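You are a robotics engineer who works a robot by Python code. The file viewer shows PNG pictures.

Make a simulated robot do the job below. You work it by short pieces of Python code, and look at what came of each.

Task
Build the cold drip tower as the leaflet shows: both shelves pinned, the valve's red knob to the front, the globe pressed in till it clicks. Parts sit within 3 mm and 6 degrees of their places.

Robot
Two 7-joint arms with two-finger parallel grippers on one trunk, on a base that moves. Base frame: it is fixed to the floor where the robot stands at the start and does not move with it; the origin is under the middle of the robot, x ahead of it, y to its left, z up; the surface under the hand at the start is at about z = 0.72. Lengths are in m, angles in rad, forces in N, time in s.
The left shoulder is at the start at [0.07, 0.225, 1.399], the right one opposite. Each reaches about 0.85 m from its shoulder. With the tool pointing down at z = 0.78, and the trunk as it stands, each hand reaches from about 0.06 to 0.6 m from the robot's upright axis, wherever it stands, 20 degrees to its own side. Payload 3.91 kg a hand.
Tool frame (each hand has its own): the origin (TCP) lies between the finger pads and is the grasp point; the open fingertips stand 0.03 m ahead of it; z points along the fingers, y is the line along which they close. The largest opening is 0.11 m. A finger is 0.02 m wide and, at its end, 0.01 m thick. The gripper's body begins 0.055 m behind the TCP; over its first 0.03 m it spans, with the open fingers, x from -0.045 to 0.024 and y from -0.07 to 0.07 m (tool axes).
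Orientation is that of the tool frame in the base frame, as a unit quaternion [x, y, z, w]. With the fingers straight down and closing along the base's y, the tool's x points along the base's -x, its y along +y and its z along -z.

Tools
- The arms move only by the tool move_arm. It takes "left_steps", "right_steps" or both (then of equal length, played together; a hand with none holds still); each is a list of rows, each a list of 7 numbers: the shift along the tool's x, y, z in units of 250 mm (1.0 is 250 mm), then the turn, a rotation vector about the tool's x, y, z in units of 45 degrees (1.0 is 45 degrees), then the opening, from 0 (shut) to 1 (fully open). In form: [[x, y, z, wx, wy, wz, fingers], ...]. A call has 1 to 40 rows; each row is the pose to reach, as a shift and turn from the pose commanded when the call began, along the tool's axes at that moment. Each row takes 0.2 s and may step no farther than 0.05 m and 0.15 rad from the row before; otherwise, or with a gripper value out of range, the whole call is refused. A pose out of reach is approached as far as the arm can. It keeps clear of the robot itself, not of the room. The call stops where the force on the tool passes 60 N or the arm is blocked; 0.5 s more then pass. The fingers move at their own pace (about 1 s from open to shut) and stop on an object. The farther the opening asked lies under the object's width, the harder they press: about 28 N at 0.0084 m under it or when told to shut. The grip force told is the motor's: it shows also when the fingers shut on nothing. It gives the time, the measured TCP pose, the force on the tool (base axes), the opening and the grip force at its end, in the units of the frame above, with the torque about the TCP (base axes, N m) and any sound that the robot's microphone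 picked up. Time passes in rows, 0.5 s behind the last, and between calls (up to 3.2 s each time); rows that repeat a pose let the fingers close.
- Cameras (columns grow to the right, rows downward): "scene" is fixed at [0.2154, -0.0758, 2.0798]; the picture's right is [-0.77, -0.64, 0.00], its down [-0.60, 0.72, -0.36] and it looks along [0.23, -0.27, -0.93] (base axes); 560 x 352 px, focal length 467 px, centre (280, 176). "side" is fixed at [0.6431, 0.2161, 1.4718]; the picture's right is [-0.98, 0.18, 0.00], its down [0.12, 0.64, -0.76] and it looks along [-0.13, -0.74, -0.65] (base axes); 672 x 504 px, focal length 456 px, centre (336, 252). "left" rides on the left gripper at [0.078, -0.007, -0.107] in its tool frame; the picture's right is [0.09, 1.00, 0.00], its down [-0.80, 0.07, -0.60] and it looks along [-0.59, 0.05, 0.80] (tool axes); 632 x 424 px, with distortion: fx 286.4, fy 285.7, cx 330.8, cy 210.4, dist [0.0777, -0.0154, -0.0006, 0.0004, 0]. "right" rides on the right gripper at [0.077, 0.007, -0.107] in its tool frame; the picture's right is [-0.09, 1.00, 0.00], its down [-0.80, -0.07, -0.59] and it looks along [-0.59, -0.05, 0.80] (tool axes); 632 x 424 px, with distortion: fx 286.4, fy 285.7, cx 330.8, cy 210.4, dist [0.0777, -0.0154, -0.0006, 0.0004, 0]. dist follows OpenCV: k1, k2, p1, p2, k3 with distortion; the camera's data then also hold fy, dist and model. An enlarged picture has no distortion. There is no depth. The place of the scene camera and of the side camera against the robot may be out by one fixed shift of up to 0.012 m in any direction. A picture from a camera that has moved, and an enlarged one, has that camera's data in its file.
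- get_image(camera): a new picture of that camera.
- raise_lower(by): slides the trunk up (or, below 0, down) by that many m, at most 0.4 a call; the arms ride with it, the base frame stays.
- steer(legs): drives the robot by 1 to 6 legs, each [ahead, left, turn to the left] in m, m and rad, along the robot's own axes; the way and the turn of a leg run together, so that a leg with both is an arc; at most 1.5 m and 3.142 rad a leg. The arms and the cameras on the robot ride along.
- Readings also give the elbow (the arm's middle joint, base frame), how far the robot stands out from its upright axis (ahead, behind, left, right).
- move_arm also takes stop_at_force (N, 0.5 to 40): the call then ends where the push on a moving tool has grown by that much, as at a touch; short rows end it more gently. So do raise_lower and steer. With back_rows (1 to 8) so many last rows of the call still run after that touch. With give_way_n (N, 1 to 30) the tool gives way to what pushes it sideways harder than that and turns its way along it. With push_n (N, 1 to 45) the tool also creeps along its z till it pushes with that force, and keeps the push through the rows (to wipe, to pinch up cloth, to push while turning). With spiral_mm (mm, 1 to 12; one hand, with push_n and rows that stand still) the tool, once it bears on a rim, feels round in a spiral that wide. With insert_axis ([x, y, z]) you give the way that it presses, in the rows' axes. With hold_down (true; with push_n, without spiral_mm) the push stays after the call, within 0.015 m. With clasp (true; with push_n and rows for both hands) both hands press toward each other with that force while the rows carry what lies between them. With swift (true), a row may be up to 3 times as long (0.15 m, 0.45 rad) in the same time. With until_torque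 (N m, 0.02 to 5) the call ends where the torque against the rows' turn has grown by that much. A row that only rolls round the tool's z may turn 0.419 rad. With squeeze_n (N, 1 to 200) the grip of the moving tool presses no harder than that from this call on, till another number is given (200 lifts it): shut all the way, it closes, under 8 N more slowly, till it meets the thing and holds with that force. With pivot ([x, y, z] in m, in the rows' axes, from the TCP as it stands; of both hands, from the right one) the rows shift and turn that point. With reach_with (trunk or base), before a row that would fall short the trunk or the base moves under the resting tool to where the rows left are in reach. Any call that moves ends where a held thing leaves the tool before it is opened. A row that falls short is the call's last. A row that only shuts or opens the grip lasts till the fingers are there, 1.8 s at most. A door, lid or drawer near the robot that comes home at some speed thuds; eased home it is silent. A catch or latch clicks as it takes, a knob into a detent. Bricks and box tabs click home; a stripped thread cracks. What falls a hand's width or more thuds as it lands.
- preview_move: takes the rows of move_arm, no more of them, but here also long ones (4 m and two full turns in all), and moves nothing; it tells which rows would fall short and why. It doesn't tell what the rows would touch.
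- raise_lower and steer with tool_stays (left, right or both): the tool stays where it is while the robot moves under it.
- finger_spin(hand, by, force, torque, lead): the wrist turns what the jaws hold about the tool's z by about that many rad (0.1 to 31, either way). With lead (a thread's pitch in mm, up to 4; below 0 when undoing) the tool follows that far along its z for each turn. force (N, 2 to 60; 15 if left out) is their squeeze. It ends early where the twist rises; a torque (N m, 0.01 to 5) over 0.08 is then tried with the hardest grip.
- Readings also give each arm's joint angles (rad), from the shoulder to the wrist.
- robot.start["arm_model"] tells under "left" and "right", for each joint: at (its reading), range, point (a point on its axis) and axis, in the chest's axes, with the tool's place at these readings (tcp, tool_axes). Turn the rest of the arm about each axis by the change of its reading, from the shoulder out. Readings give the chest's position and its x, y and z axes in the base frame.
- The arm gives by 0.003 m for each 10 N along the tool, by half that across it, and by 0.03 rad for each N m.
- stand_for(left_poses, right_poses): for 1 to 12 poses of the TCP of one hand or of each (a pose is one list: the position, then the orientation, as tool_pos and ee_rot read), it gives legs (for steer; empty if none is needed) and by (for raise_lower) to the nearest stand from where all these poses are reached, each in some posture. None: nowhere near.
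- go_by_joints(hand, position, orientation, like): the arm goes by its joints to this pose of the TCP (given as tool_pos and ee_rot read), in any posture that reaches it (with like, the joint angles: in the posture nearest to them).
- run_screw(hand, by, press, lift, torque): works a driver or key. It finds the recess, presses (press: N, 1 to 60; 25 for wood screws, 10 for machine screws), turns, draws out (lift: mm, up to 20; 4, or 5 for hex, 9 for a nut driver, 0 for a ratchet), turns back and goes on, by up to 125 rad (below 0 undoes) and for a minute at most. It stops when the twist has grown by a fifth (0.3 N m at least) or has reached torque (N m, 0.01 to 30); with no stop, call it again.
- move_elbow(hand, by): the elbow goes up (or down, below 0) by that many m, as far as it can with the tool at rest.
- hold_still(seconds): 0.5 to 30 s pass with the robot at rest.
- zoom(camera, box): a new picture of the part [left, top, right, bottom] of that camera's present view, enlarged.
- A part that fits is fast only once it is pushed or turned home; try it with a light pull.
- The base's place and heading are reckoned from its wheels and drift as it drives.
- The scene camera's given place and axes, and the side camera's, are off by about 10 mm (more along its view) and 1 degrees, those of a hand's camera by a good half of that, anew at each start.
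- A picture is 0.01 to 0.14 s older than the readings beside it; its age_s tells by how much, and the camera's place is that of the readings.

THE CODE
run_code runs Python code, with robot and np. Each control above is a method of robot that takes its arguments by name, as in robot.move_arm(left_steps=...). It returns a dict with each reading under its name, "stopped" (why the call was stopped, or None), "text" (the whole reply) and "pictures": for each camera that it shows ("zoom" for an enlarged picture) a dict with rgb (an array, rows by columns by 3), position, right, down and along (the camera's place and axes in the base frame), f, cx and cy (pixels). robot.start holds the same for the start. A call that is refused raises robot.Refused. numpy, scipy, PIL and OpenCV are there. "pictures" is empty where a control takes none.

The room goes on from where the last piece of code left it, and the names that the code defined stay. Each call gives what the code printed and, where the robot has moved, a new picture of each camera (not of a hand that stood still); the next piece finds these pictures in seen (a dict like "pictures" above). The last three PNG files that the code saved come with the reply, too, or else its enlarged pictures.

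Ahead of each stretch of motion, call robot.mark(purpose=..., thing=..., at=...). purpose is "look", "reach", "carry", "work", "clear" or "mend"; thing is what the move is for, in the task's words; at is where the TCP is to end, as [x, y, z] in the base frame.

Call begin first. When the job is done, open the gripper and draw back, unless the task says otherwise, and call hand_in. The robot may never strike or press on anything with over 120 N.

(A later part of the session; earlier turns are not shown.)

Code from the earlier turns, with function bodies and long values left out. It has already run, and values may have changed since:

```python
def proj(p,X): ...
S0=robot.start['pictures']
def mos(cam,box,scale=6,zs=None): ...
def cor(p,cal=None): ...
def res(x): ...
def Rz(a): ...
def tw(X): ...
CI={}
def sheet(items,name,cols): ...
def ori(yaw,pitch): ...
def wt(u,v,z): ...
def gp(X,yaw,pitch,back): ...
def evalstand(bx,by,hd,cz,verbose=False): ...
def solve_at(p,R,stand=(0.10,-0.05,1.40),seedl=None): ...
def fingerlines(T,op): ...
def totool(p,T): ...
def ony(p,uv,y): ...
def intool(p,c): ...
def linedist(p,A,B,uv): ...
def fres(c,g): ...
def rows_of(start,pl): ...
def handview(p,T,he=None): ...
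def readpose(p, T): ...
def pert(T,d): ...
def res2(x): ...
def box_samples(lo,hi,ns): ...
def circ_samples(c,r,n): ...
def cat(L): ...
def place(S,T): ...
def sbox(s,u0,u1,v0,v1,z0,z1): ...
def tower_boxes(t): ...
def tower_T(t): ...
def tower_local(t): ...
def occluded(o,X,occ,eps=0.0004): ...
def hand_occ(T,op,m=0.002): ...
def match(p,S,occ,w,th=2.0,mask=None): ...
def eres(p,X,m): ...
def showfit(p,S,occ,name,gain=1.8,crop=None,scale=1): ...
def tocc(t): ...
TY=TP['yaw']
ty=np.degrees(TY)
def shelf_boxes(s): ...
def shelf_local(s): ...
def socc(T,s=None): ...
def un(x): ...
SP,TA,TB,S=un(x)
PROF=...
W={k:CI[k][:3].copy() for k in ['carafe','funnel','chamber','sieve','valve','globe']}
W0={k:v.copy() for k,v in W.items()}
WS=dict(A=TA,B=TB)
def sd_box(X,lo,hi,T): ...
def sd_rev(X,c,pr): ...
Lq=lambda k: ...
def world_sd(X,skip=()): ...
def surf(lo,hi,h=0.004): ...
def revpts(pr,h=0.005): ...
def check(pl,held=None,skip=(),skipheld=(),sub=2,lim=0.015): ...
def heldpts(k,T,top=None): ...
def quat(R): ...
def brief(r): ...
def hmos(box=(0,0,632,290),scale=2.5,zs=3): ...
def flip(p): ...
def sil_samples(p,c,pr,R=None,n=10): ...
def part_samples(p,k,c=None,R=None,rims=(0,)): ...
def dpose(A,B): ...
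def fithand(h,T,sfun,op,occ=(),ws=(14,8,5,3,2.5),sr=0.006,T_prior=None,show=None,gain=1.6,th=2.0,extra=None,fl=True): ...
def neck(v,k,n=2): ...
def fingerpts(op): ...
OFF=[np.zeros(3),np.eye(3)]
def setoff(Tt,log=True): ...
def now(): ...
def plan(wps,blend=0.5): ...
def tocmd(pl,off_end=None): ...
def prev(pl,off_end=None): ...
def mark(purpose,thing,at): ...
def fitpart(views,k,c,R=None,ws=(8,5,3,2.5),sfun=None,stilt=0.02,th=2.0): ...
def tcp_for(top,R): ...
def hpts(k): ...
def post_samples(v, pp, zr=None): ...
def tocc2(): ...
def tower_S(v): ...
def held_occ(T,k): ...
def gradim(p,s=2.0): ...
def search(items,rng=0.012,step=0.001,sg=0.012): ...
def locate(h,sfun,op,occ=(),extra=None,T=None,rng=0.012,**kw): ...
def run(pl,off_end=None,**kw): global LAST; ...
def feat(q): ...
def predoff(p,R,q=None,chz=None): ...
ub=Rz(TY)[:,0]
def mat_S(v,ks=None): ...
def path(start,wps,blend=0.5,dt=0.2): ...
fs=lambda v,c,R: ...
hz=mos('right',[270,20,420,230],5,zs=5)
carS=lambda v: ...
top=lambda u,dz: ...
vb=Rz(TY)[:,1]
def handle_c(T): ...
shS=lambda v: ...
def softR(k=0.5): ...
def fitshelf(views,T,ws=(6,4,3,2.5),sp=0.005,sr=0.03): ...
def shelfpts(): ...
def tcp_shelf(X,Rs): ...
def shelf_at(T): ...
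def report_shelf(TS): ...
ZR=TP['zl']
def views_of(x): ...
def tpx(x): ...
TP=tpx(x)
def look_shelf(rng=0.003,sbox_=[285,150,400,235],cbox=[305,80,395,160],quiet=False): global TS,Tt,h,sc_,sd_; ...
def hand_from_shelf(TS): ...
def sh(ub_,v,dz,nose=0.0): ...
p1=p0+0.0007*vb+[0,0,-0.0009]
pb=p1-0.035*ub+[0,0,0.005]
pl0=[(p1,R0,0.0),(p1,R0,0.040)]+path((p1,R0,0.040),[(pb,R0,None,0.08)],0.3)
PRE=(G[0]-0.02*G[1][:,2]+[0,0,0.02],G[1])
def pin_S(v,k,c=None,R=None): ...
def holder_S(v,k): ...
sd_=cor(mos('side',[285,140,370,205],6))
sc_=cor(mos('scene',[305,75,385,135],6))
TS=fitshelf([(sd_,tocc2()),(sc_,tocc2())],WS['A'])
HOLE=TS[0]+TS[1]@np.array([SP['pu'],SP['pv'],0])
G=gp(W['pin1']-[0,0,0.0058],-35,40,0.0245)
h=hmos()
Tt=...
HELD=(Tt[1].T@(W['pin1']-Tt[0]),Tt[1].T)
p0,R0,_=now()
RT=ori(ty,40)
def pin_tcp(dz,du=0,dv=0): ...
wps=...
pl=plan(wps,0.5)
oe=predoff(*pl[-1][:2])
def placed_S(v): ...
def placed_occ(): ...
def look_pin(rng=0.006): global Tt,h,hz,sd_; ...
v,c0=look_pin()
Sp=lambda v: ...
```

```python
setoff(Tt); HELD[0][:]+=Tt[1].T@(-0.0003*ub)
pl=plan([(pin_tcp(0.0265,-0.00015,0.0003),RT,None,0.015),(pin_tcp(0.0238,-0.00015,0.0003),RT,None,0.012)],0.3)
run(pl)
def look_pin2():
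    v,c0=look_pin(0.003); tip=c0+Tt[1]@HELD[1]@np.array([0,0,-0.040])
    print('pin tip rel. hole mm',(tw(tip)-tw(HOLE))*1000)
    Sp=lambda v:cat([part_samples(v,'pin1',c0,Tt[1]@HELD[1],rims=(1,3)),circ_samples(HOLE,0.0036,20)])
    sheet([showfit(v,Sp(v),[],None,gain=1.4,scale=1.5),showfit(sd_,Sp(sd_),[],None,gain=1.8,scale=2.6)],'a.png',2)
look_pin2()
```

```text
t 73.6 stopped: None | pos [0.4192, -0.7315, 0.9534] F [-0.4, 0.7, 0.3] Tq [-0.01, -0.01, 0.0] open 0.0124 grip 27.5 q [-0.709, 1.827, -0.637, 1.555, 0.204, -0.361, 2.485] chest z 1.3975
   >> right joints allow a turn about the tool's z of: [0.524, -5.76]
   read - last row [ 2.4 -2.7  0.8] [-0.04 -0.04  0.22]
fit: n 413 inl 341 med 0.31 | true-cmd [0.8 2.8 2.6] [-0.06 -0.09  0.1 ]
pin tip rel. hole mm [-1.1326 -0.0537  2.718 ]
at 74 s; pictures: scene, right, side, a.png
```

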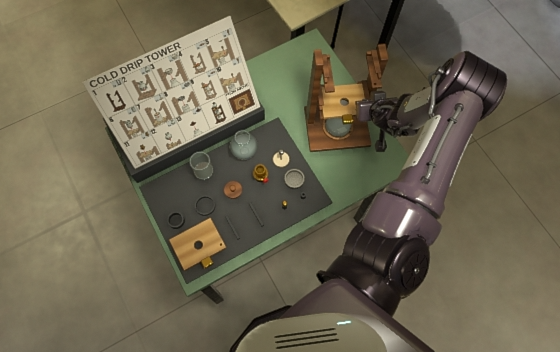

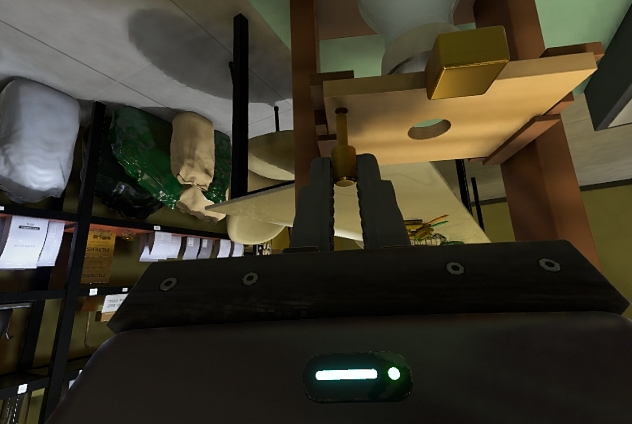

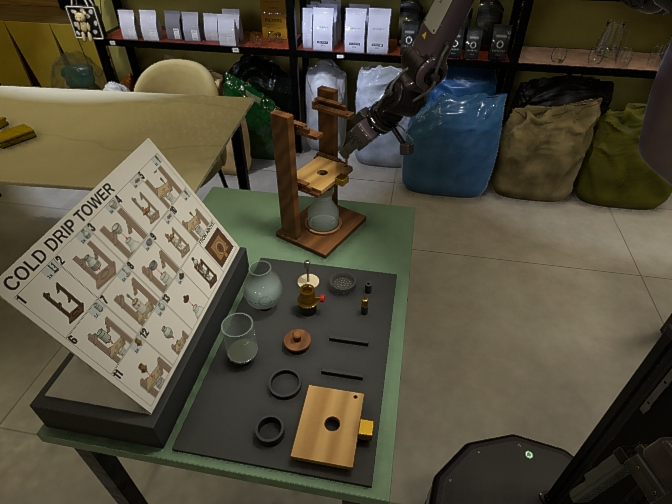

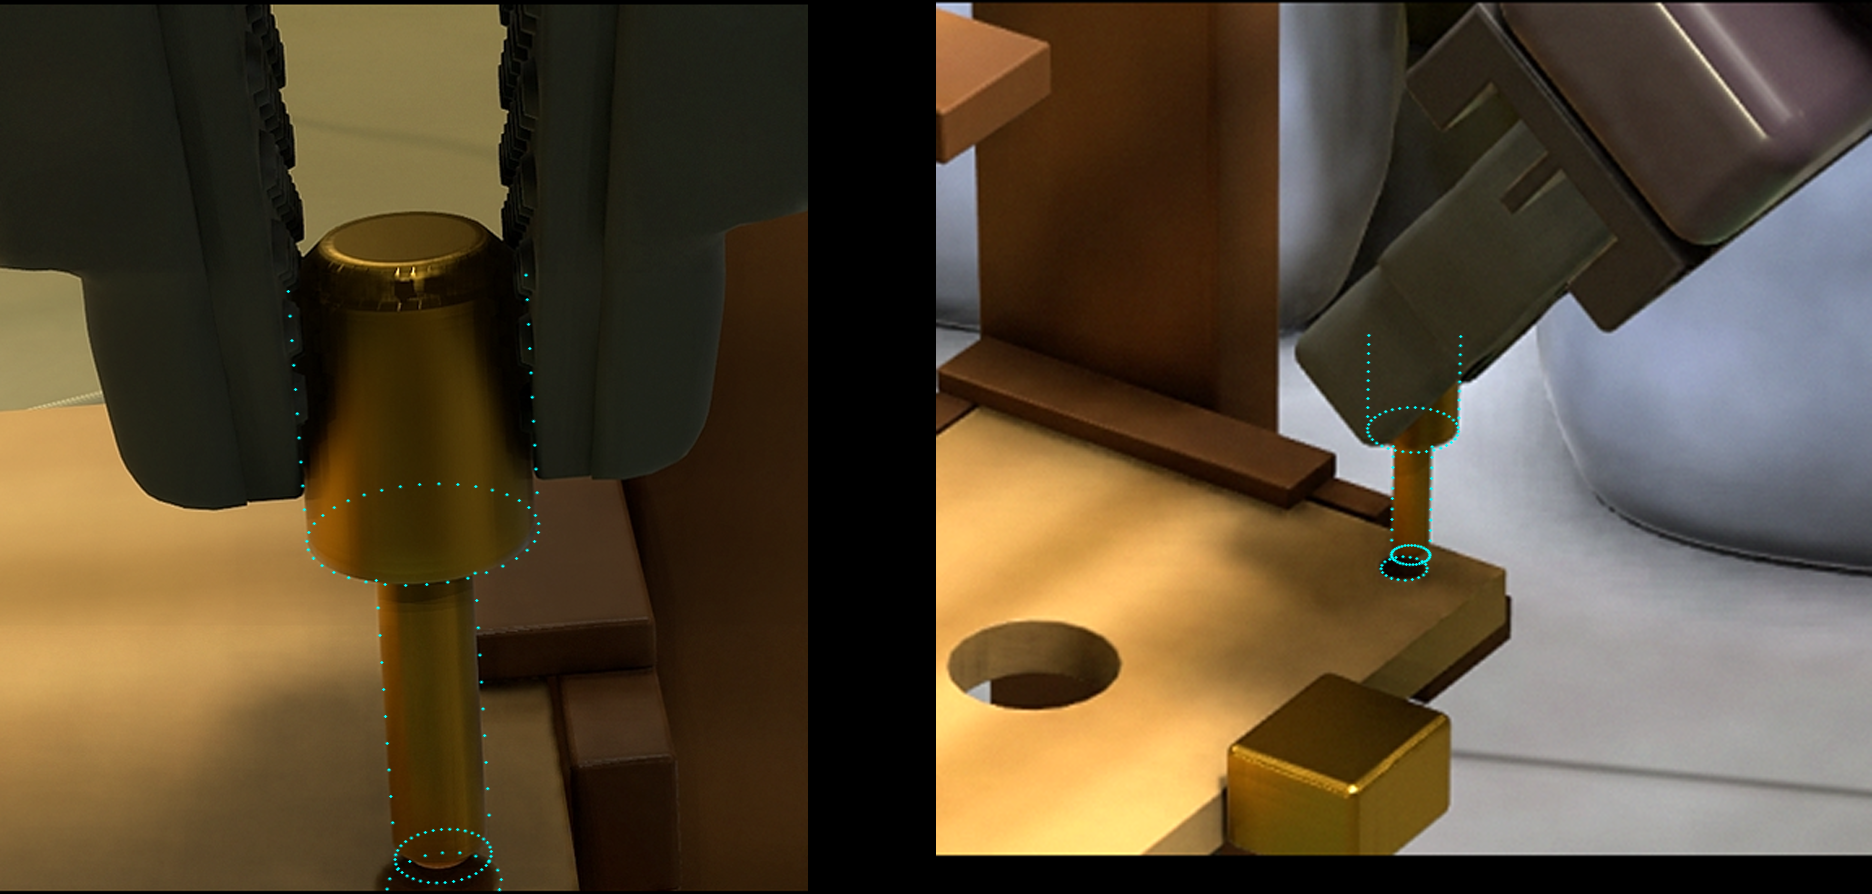

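```python
setoff(Tt)
pl=plan([(pin_tcp(0.0225,-0.0004,0.0002),RT,None,0.006),(pin_tcp(0.012,-0.0003,0.0003),RT,None,0.012),(pin_tcp(-0.003,-0.0003,0.0003),RT,None,0.015)],0.3)
mark('work','pin',pin_tcp(0))
run(pl,stop_at_force=6)
look_pin2()
```

```text
t 76.5 stopped: None | pos [0.4181, -0.7297, 0.928] F [-0.1, -0.3, 6.5] Tq [-0.05, 0.0, 0.0] open 0.0124 grip 28.0 q [-0.717, 1.674, -0.518, 1.482, 0.147, -0.358, 2.353] chest z 1.3964
   >> right joints allow a turn about the tool's z of: [0.698, -5.585]
   read - last row [ 0.3 -0.6  2.9] [-0.35 -0.25  0.03]
fit: n 372 inl 291 med 0.50 | true-cmd [0.1 2.6 5.9] [-0.16 -0.18 -0.01]
pin tip rel. hole mm [ -0.501   -0.2842 -21.4814]
at 77 s; pictures: scene, right, side, a.png
```

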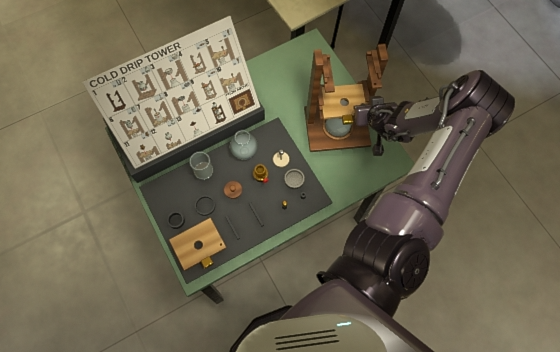

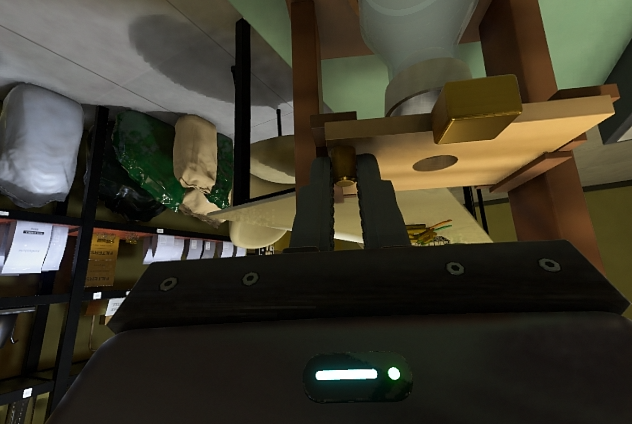

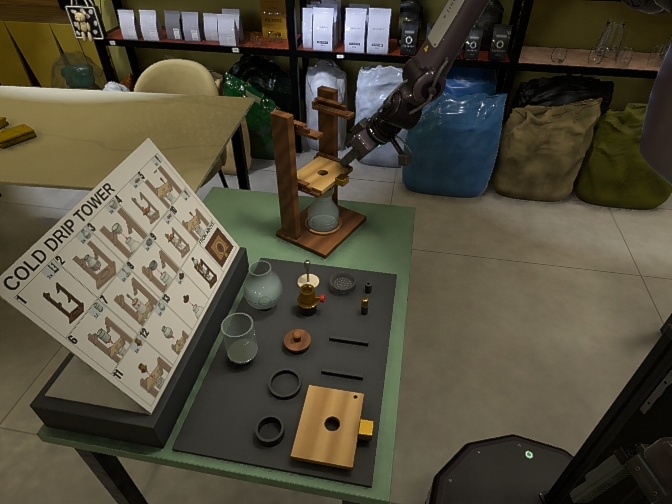

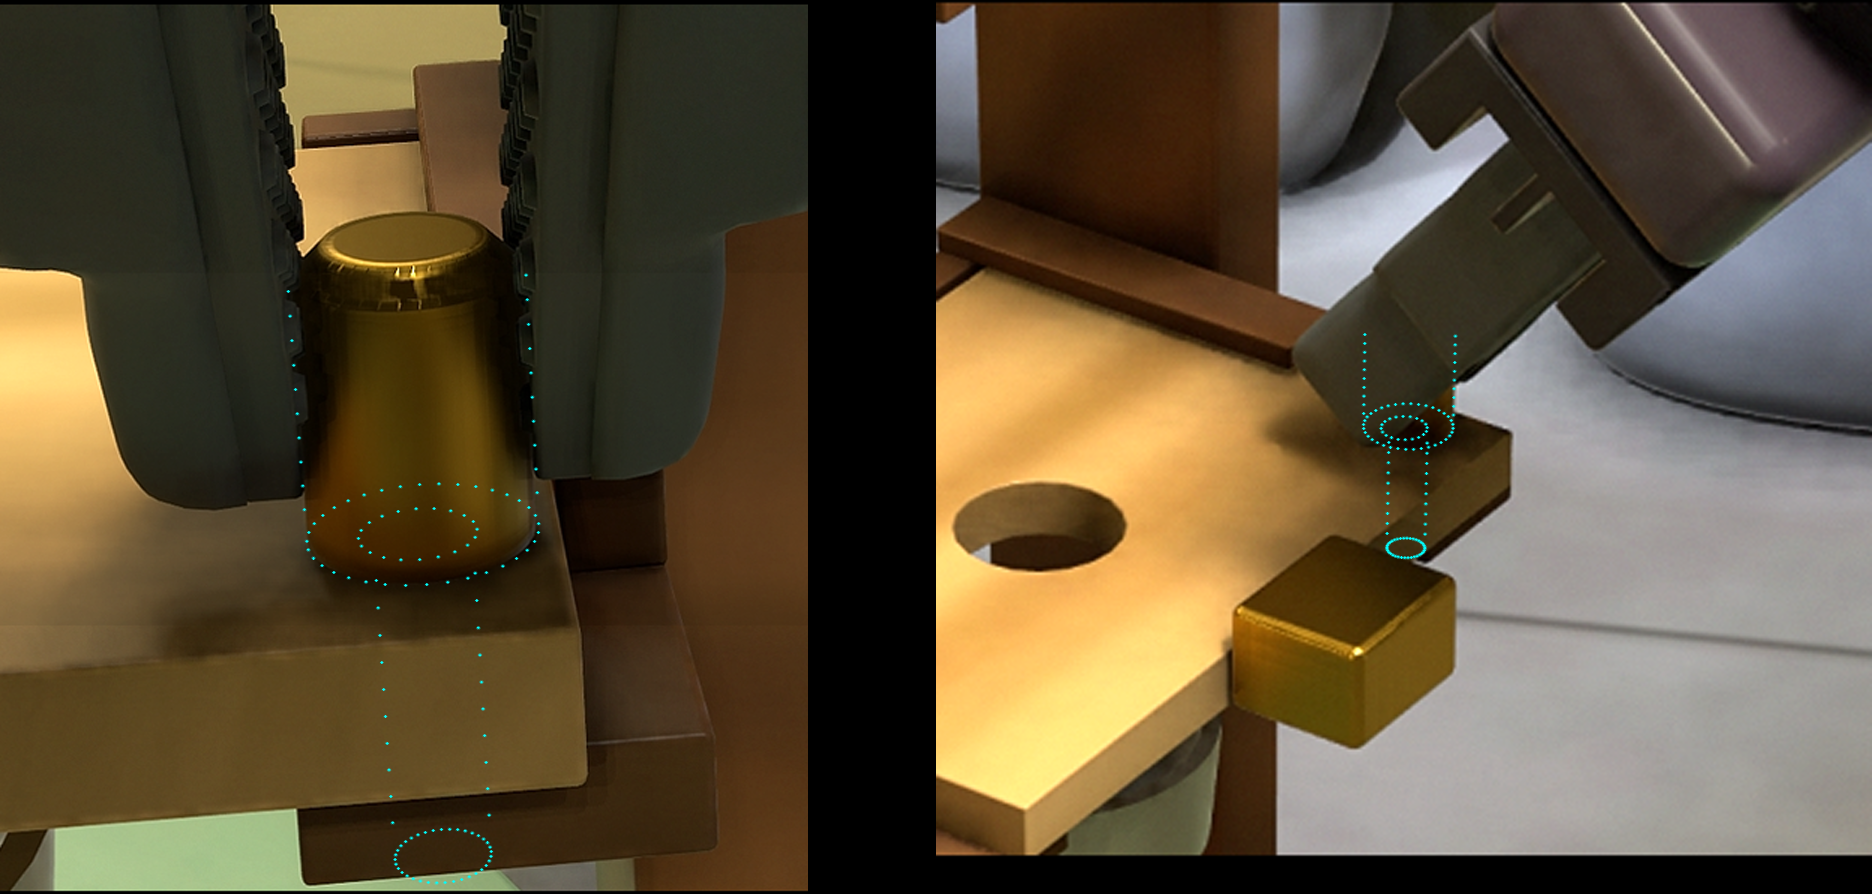

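```python
OFF[0]=np.array([0.0005,0.0027,0.0029]); OFF[1]=np.eye(3)
W['pin1']=HOLE+[0,0,0.0182]; HOLE1=HOLE.copy()
_wsd=world_sd
def world_sd(X,skip=()):
    D=_wsd(X,skip)
    for k,T in (('supA',TA),('supB',TB)):
        if k not in skip: D[k]=sd_box(X,[-0.045,-0.042,-0.022],[0.055,0.042,-0.009],T)
    return D
CH=WS['A'][0].copy()
for pit,dn,bk in [(55,0.045,0.015),(55,0.040,0.018),(52,0.045,0.018)]:
    G=gp(W['chamber']-[0,0,dn],-12,pit,bk); PRE=(G[0]-0.05*G[1][:,2]+[0,0,0.01],G[1]); print(pit,dn,bk)
    check([(*PRE,0.075),(*G,0.075)],lim=0.03); hp=heldpts('chamber',G)
    E=lambda du,dz:gp(CH+du*ub+[0,0,0.080-dn+dz],ty,pit,bk)
    check([(*E(-0.10,0.03),0.057),(*E(-0.04,0.03),0.057),(*E(-0.02,0.028),0.057),(*E(0,0.023),0.057)],held=(hp,0.057),skip=['chamber'],lim=0.02)
    check([(*E(0,0),0.065)],skip=['chamber'],lim=0.02)
```

```text
55 0.045 0.015
2 rows; finger-chamber 8.9@1 | cam-supA 17.8@1 | body-chamber 20.8@1 | finger-holder_chamber 27.8@1
4 rows; held-shelfA 7.0@3 | body-tower 10.5@3
1 rows; finger-shelfA 18.1@0 | finger-pin1 18.6@0
55 0.04 0.018
2 rows; finger-chamber 8.9@1 | cam-supA 24.5@1 | body-chamber 26.6@1
4 rows; held-shelfA 7.0@3 | body-tower 7.1@3 | finger-tower 18.6@3
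1 rows; 
52 0.045 0.018
2 rows; finger-chamber 8.9@1 | body-chamber 22.8@1 | cam-supA 27.9@1 | finger-holder_chamber 28.6@1
4 rows; body-tower 6.5@3 | held-shelfA 7.0@3 | finger-tower 18.9@3
1 rows; finger-pin1 19.1@0 | finger-shelfA 19.6@0
at 77 s; pictures: none, as the robot has not moved
```

```python
G=gp(W['chamber']-[0,0,0.045],-12,55,0.015); PRE=(G[0]-0.055*G[1][:,2]+[0,0,0.005],G[1])
p0,R0,_=now(); p1=p0+[0,0,0.0027]; pb=p1-0.035*ub+[0,0,0.018]
pl0=[(p1,R0,0.0),(p1,R0,0.024)]+path((p1,R0,0.024),[(pb,R0,None,0.08)],0.3); check(pl0[1:])
pl1=path((pb,R0,0.024),[([0.385,-0.62,0.945],ori(-40,43),0.075,0.18),([0.50,-0.38,0.90],ori(-20,52),None,0.24),(PRE[0]-0.04*PRE[1][:,2],PRE[1],None,0.18),(PRE[0],PRE[1],None,0.1)],0.6); check(pl1,lim=0.03); oe=predoff(*PRE)
mark('clear','pin',pb); run(pl0)
mark('reach','coffee chamber',G[0]); run(pl1,oe)
h=hmos()
def fit_body(v,k,c=None,R=None): return sil_samples(v,W[k] if c is None else c,PROF[k][:2],R,n=30)
Tt=locate(h,lambda v:cat([fit_body(v,'chamber'),part_samples(v,'globe'),part_samples(v,'lid',rims=(2,)),circ_samples(CI['ringA'][:3],CI['ringA'][3],60),circ_samples(W['chamber'],0.0286,40),circ_samples(W['chamber']-[0,0,0.0805],0.0286,40)]),0.075,rng=0.005,show='a.png')
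```

```text
5 rows; finger-shelfA 3.2@0 | finger-pin1 5.0@0.5 | finger-tower 10.8@0
17 rows; finger-chamber 17.6@16 | finger-shelfA 21.7@0.5 | finger-pin1 26.0@0
predicted offset [-3.4 -2.5  4.9] +- [0.6 0.6 0.6] q [ 0.18  0.52 -0.86  1.19  0.44 -0.44  0.92]
t 78.3 stopped: None | pos [0.3938, -0.7073, 0.9468] F [0.8, -0.8, 0.3] Tq [0.02, -0.01, -0.04] open 0.0244 grip 0.0 q [-0.752, 1.857, -0.682, 1.644, 0.281, -0.447, 2.505] chest z 1.3978
   >> right joints allow a turn about the tool's z of: [0.524, -5.76]
   read - last row [ 0.8 -3.   1. ] [ 0.06  0.09 -0.02]
t 82.9 stopped: None | pos [0.6563, -0.3253, 0.8298] F [-0.3, -0.3, -0.3] Tq [0.01, -0.01, -0.02] open 0.0751 grip 0.1 q [0.145, 0.494, -0.791, 1.192, 0.431, -0.421, 0.853] chest z 1.3957
   >> right joints allow a turn about the tool's z of: [2.793, -5.411]
   read - last row [ 0.3 -2.1  1.5] [-0.08  0.28  0.03]
fit: n 183 inl 160 med 0.41 | true-cmd [-3.9 -3.5  5.5] [0.15 0.02 0.05]
at 83 s; pictures: scene, right, side, a.png
```

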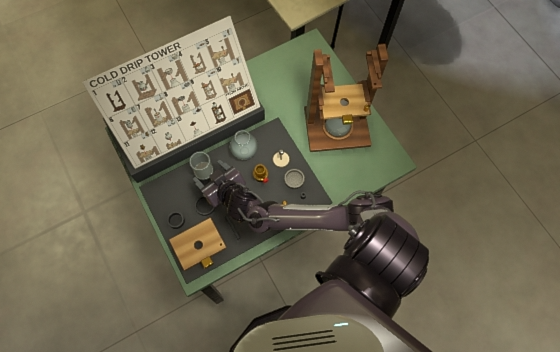

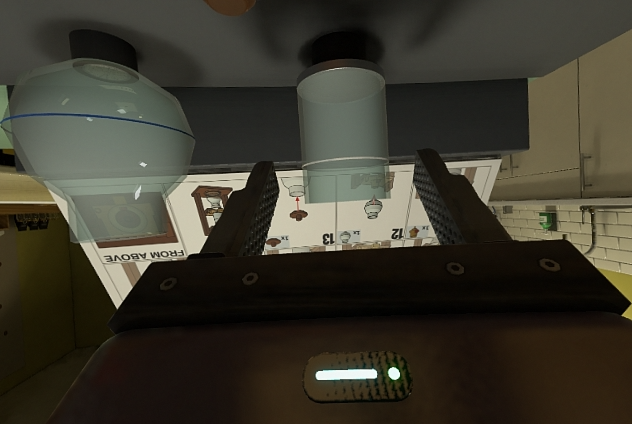

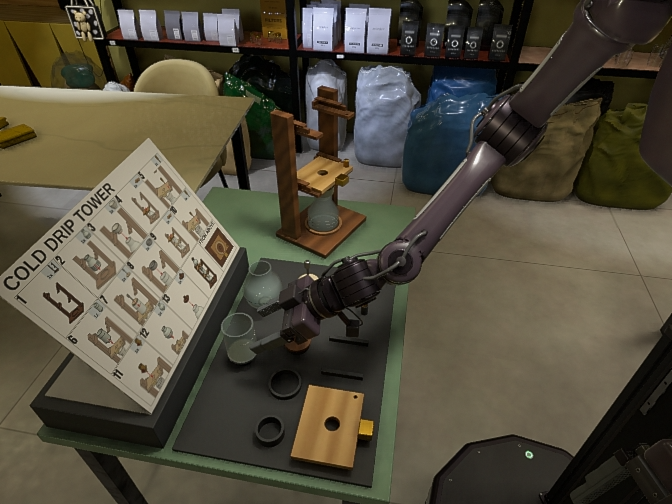

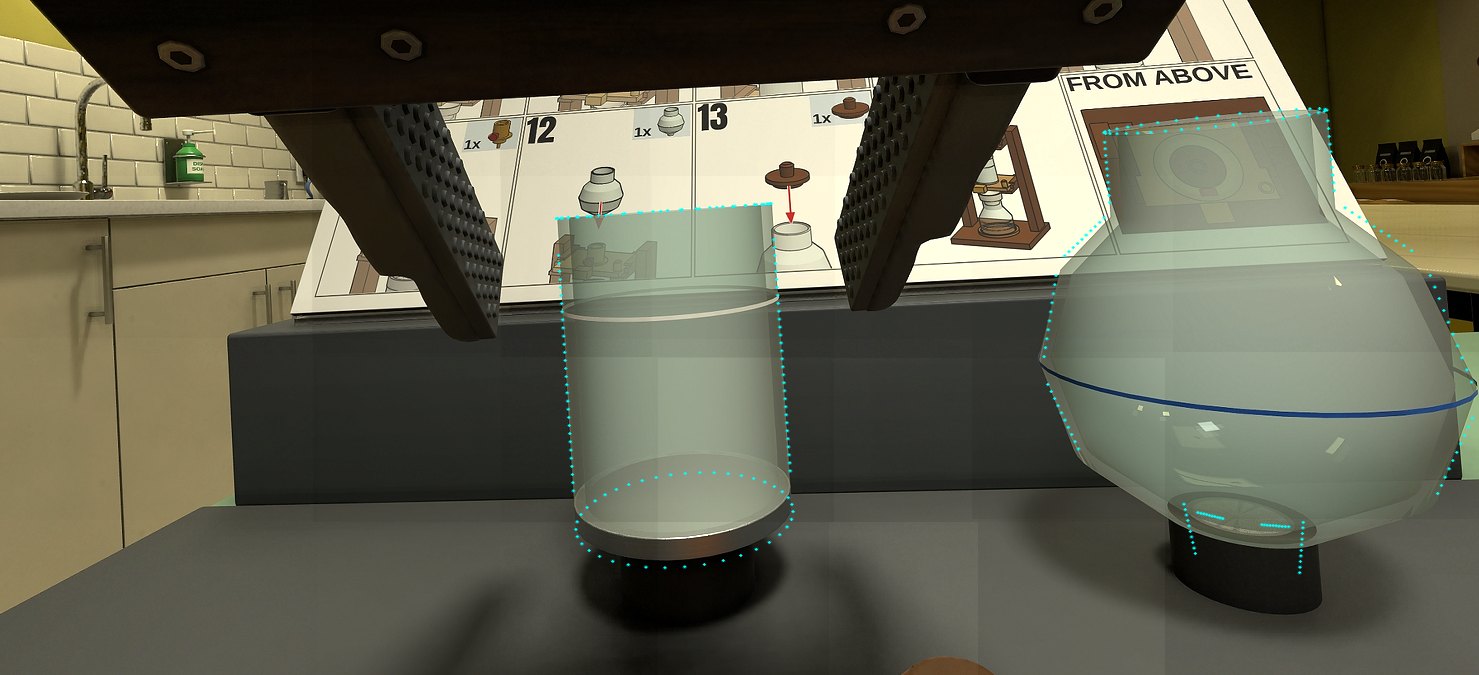

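```python
setoff(Tt)
pl=plan([(G[0]-0.02*G[1][:,2],G[1],None,0.08),(G[0],G[1],None,0.05)],0.4); check(pl)
run(pl+[(G[0],G[1],0.0)],softR(),squeeze_n=20)
h=hmos()
Tt=locate(h,lambda v:cat([fit_body(v,'chamber'),sil_samples(v,W['globe'],PROF['globe'][:2]),circ_samples(W['globe'],0.0226,40),circ_samples(W['chamber'],0.0286,40)]),0.057,rng=0.003)
v=flip(handview(h,Tt))
showfit(v,cat([fit_body(v,'chamber')]+[circ_samples(W['chamber']-[0,0,z],0.0286,50) for z in(0,0.074,0.079)]),[],'a.png',gain=1.6)
sd_=cor(mos('side',[285,140,370,205],6))
showfit(sd_,cat([part_samples(sd_,'pin1',rims=(1,)),placed_S(sd_)]),placed_occ(),'b.png',scale=2.4);
```

```text
7 rows; finger-chamber 8.8@2.5
t 86.8 stopped: None | pos [0.7004, -0.3327, 0.7903] F [0.5, 0.8, 0.8] Tq [0.04, -0.02, -0.01] open 0.0567 grip 16.0 q [0.323, 0.323, -0.787, 0.775, 0.365, -0.234, 0.885] chest z 1.3957
   >> right joints allow a turn about the tool's z of: [3.142, -5.585]
   read - last row [-0.2 -1.2 -0.8] [0.08 0.18 0.11]
fit: n 20 inl 20 med 0.24 | true-cmd [-4.5 -3.5  4.5] [0.07 0.06 0.06]
at 87 s; pictures: scene, right, side, a.png, b.png
```

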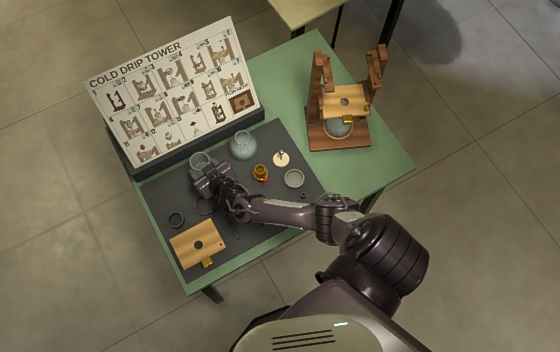

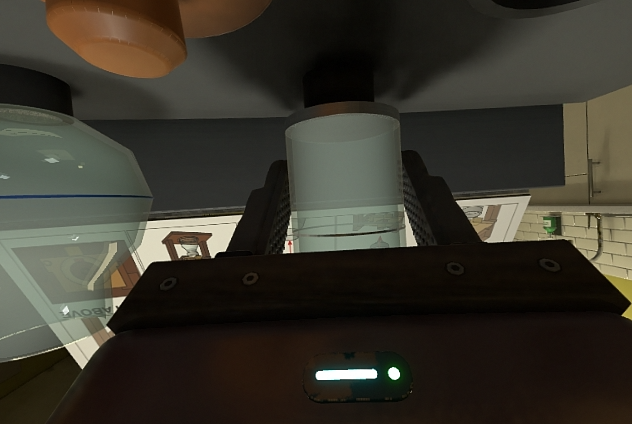

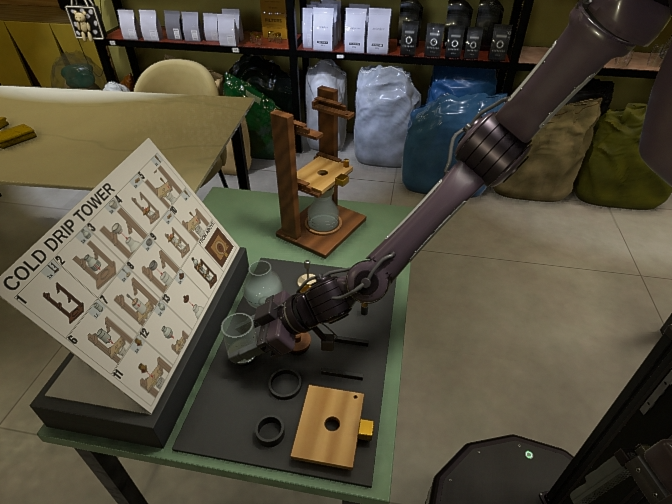

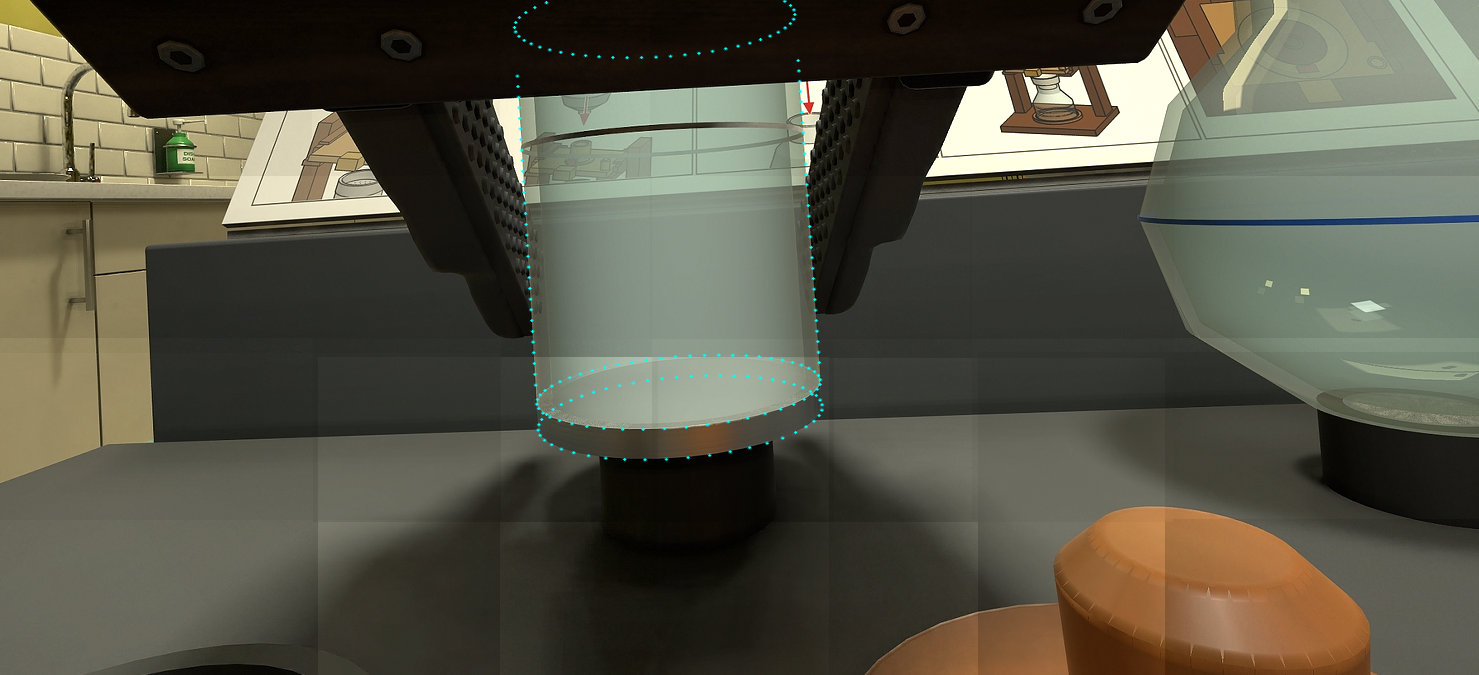

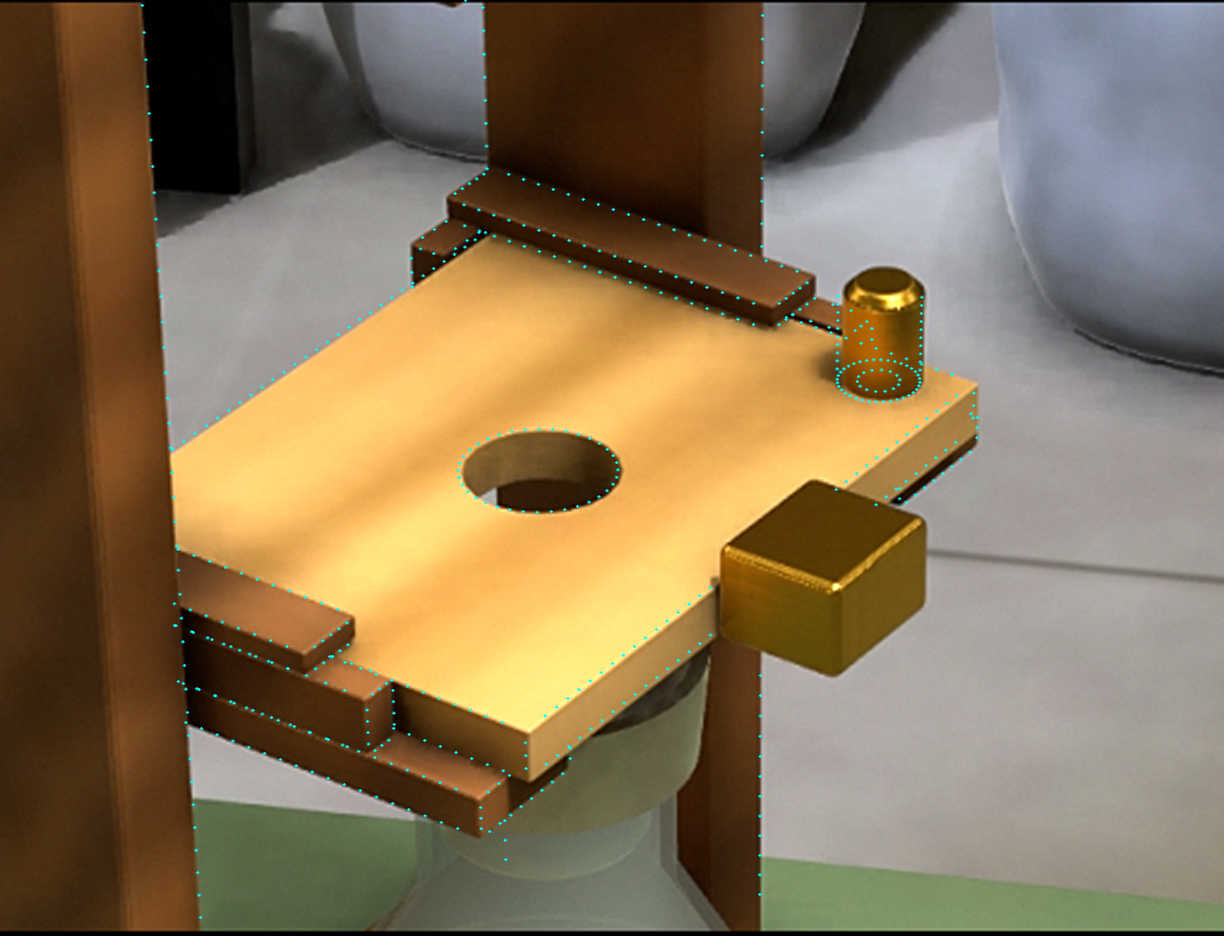

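```python
setoff(Tt)
sc_=cor(mos('scene',[305,75,385,135],6))
TS=fitshelf([(sd_,tocc2()),(sc_,tocc2())],WS['A']); report_shelf(TS); WS['A']=TS; CH=TS[0].copy(); print(tw(CH))
PROF['chamber']=[(0.0286,0),(0.0286,-0.079),(0.012,-0.0795),(0.012,-0.099)]
HELD=(Tt[1].T@(W['chamber']-Tt[0]),Tt[1].T); HELD[0][1]=0; print(HELD[0])
p0,R0,_=now(); RT=ori(ty,55)
ctop=lambda du,dz,dv=0:tcp_for(CH+du*ub+dv*vb+[0,0,0.079+dz],RT)
wps=[(p0+[0,0,0.035],R0,None,0.07),(tcp_for([0.61,-0.35,0.95],ori(-18,55)),ori(-18,55),None,0.2),(tcp_for([0.45,-0.50,1.01],ori(-35,55)),ori(-35,55),None,0.22),(ctop(-0.12,0.036),RT,None,0.2),(ctop(-0.04,0.034),RT,None,0.1),(ctop(-0.015,0.029),RT,None,0.06)]
pl=plan(wps,0.6); check(pl,held=(hpts('chamber'),0.057),skip=['chamber'],skipheld=['holder_chamber'],lim=0.025); oe=predoff(*pl[-1][:2]); prev(pl,oe)
```

```text
shelf n 330 inl 318 shift mm [-0.7  0.7 -0. ] turn deg [-0.05 -0.02 -0.19]
shelf bottom corners (u,v,z over rail): BL [94.1 64.2  0.7] BR [ 93.4 -65.7   1. ] FL [-4.1 64.8  0.4] FR [ -4.8 -65.2   0.7] rot [-0.12 -0.21 -0.3 ]
[ 0.0397 -0.0004  0.898 ]
[-0.038  0.    -0.011]
24 rows; held-table 3.5@0 | held-shelfA 6.3@20 | cam-supA 19.4@0 | body-tower 21.3@23 | finger-holder_chamber 23.4@0 | held-tower 23.7@19.5 | held-pin1 24.4@20.5
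predicted offset [-0.2  2.9  3.3] +- [0.9 0.9 0.8] q [-0.86  1.06  0.22  1.61  0.17 -0.54  1.5 ]
every row is in reach
at 87 s; pictures: scene, side, 573_zoom.png, 574_zoom.png
```

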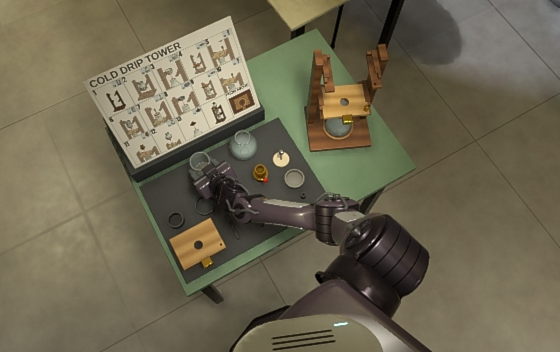

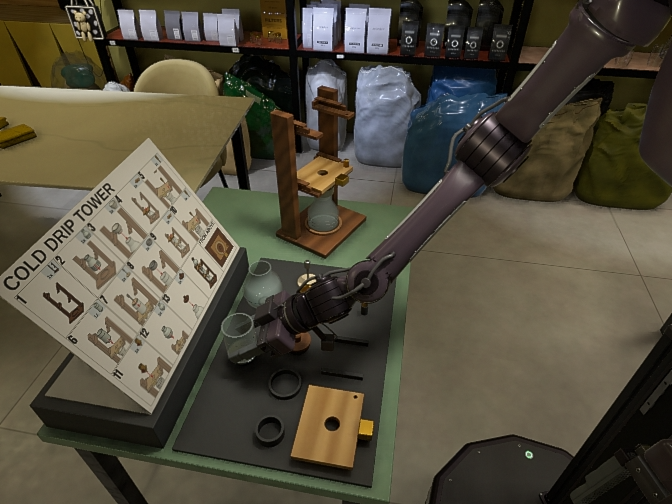

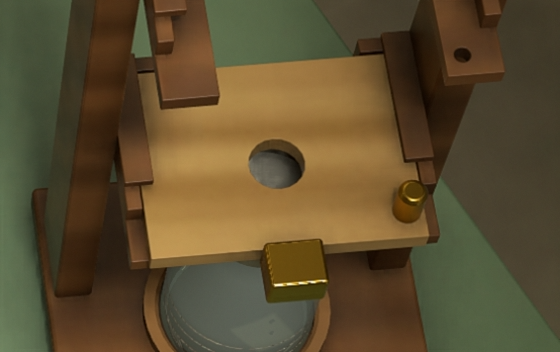

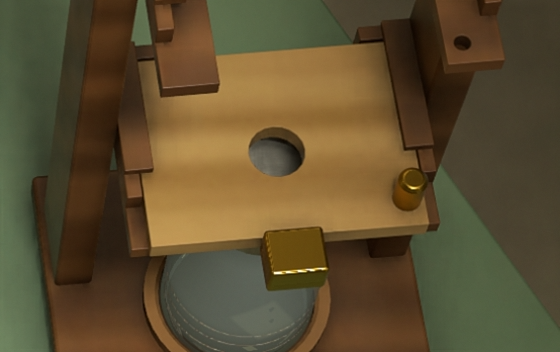

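```python
wps[3]=(ctop(-0.12,0.039),RT,None,0.2); wps[4]=(ctop(-0.04,0.037),RT,None,0.1); wps[5]=(ctop(-0.015,0.030),RT,None,0.06)
pl=plan(wps,0.6); check(pl[12:],held=(hpts('chamber'),0.057),skip=['chamber'],lim=0.02)
mark('carry','coffee chamber',ctop(0,0))
run(pl,oe)
h=hmos()
Tt=locate(h,lambda v:cat([placed_S(v),part_samples(v,'funnel',rims=())]),0.057,occ=placed_occ(),rng=0.006,extra=lambda T:held_occ(T,'chamber'),show='a.png')
cc=Tt[0]+Tt[1]@HELD[0]; Rc=Tt[1]@HELD[1]; print('chamber top rel. hole',tw(cc)-tw(CH))
sd_=cor(mos('side',[285,110,370,195],6)); v=flip(handview(h,Tt))
S=lambda v:part_samples(v,'chamber',cc,Rc,rims=(0,1,3))
sheet([showfit(v,S(v),[],None,gain=1.6,crop=(450,200,900,675),scale=2),showfit(sd_,S(sd_),[],None,gain=1.8,scale=1.9)],'b.png',2)
```

```text
12 rows; held-shelfA 8.6@8
t 92.5 stopped: None | pos [0.4684, -0.7021, 0.9659] F [-0.9, 0.1, -1.7] Tq [0.01, 0.0, -0.02] open 0.0571 grip 15.8 q [-0.665, 1.618, -0.485, 1.602, 0.337, -0.642, 2.14] chest z 1.3989
   >> right joints allow a turn about the tool's z of: [0.873, -5.585]
   read - last row [-0.7 -1.4 -0.4] [0.08 0.34 0.09]
fit: n 329 inl 258 med 0.45 | true-cmd [-2.   3.4  1.7] [0.08 0.31 0.07]
chamber top rel. hole [-0.0164 -0.0008  0.1073]
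at 93 s; pictures: scene, right, side, a.png, b.png
```

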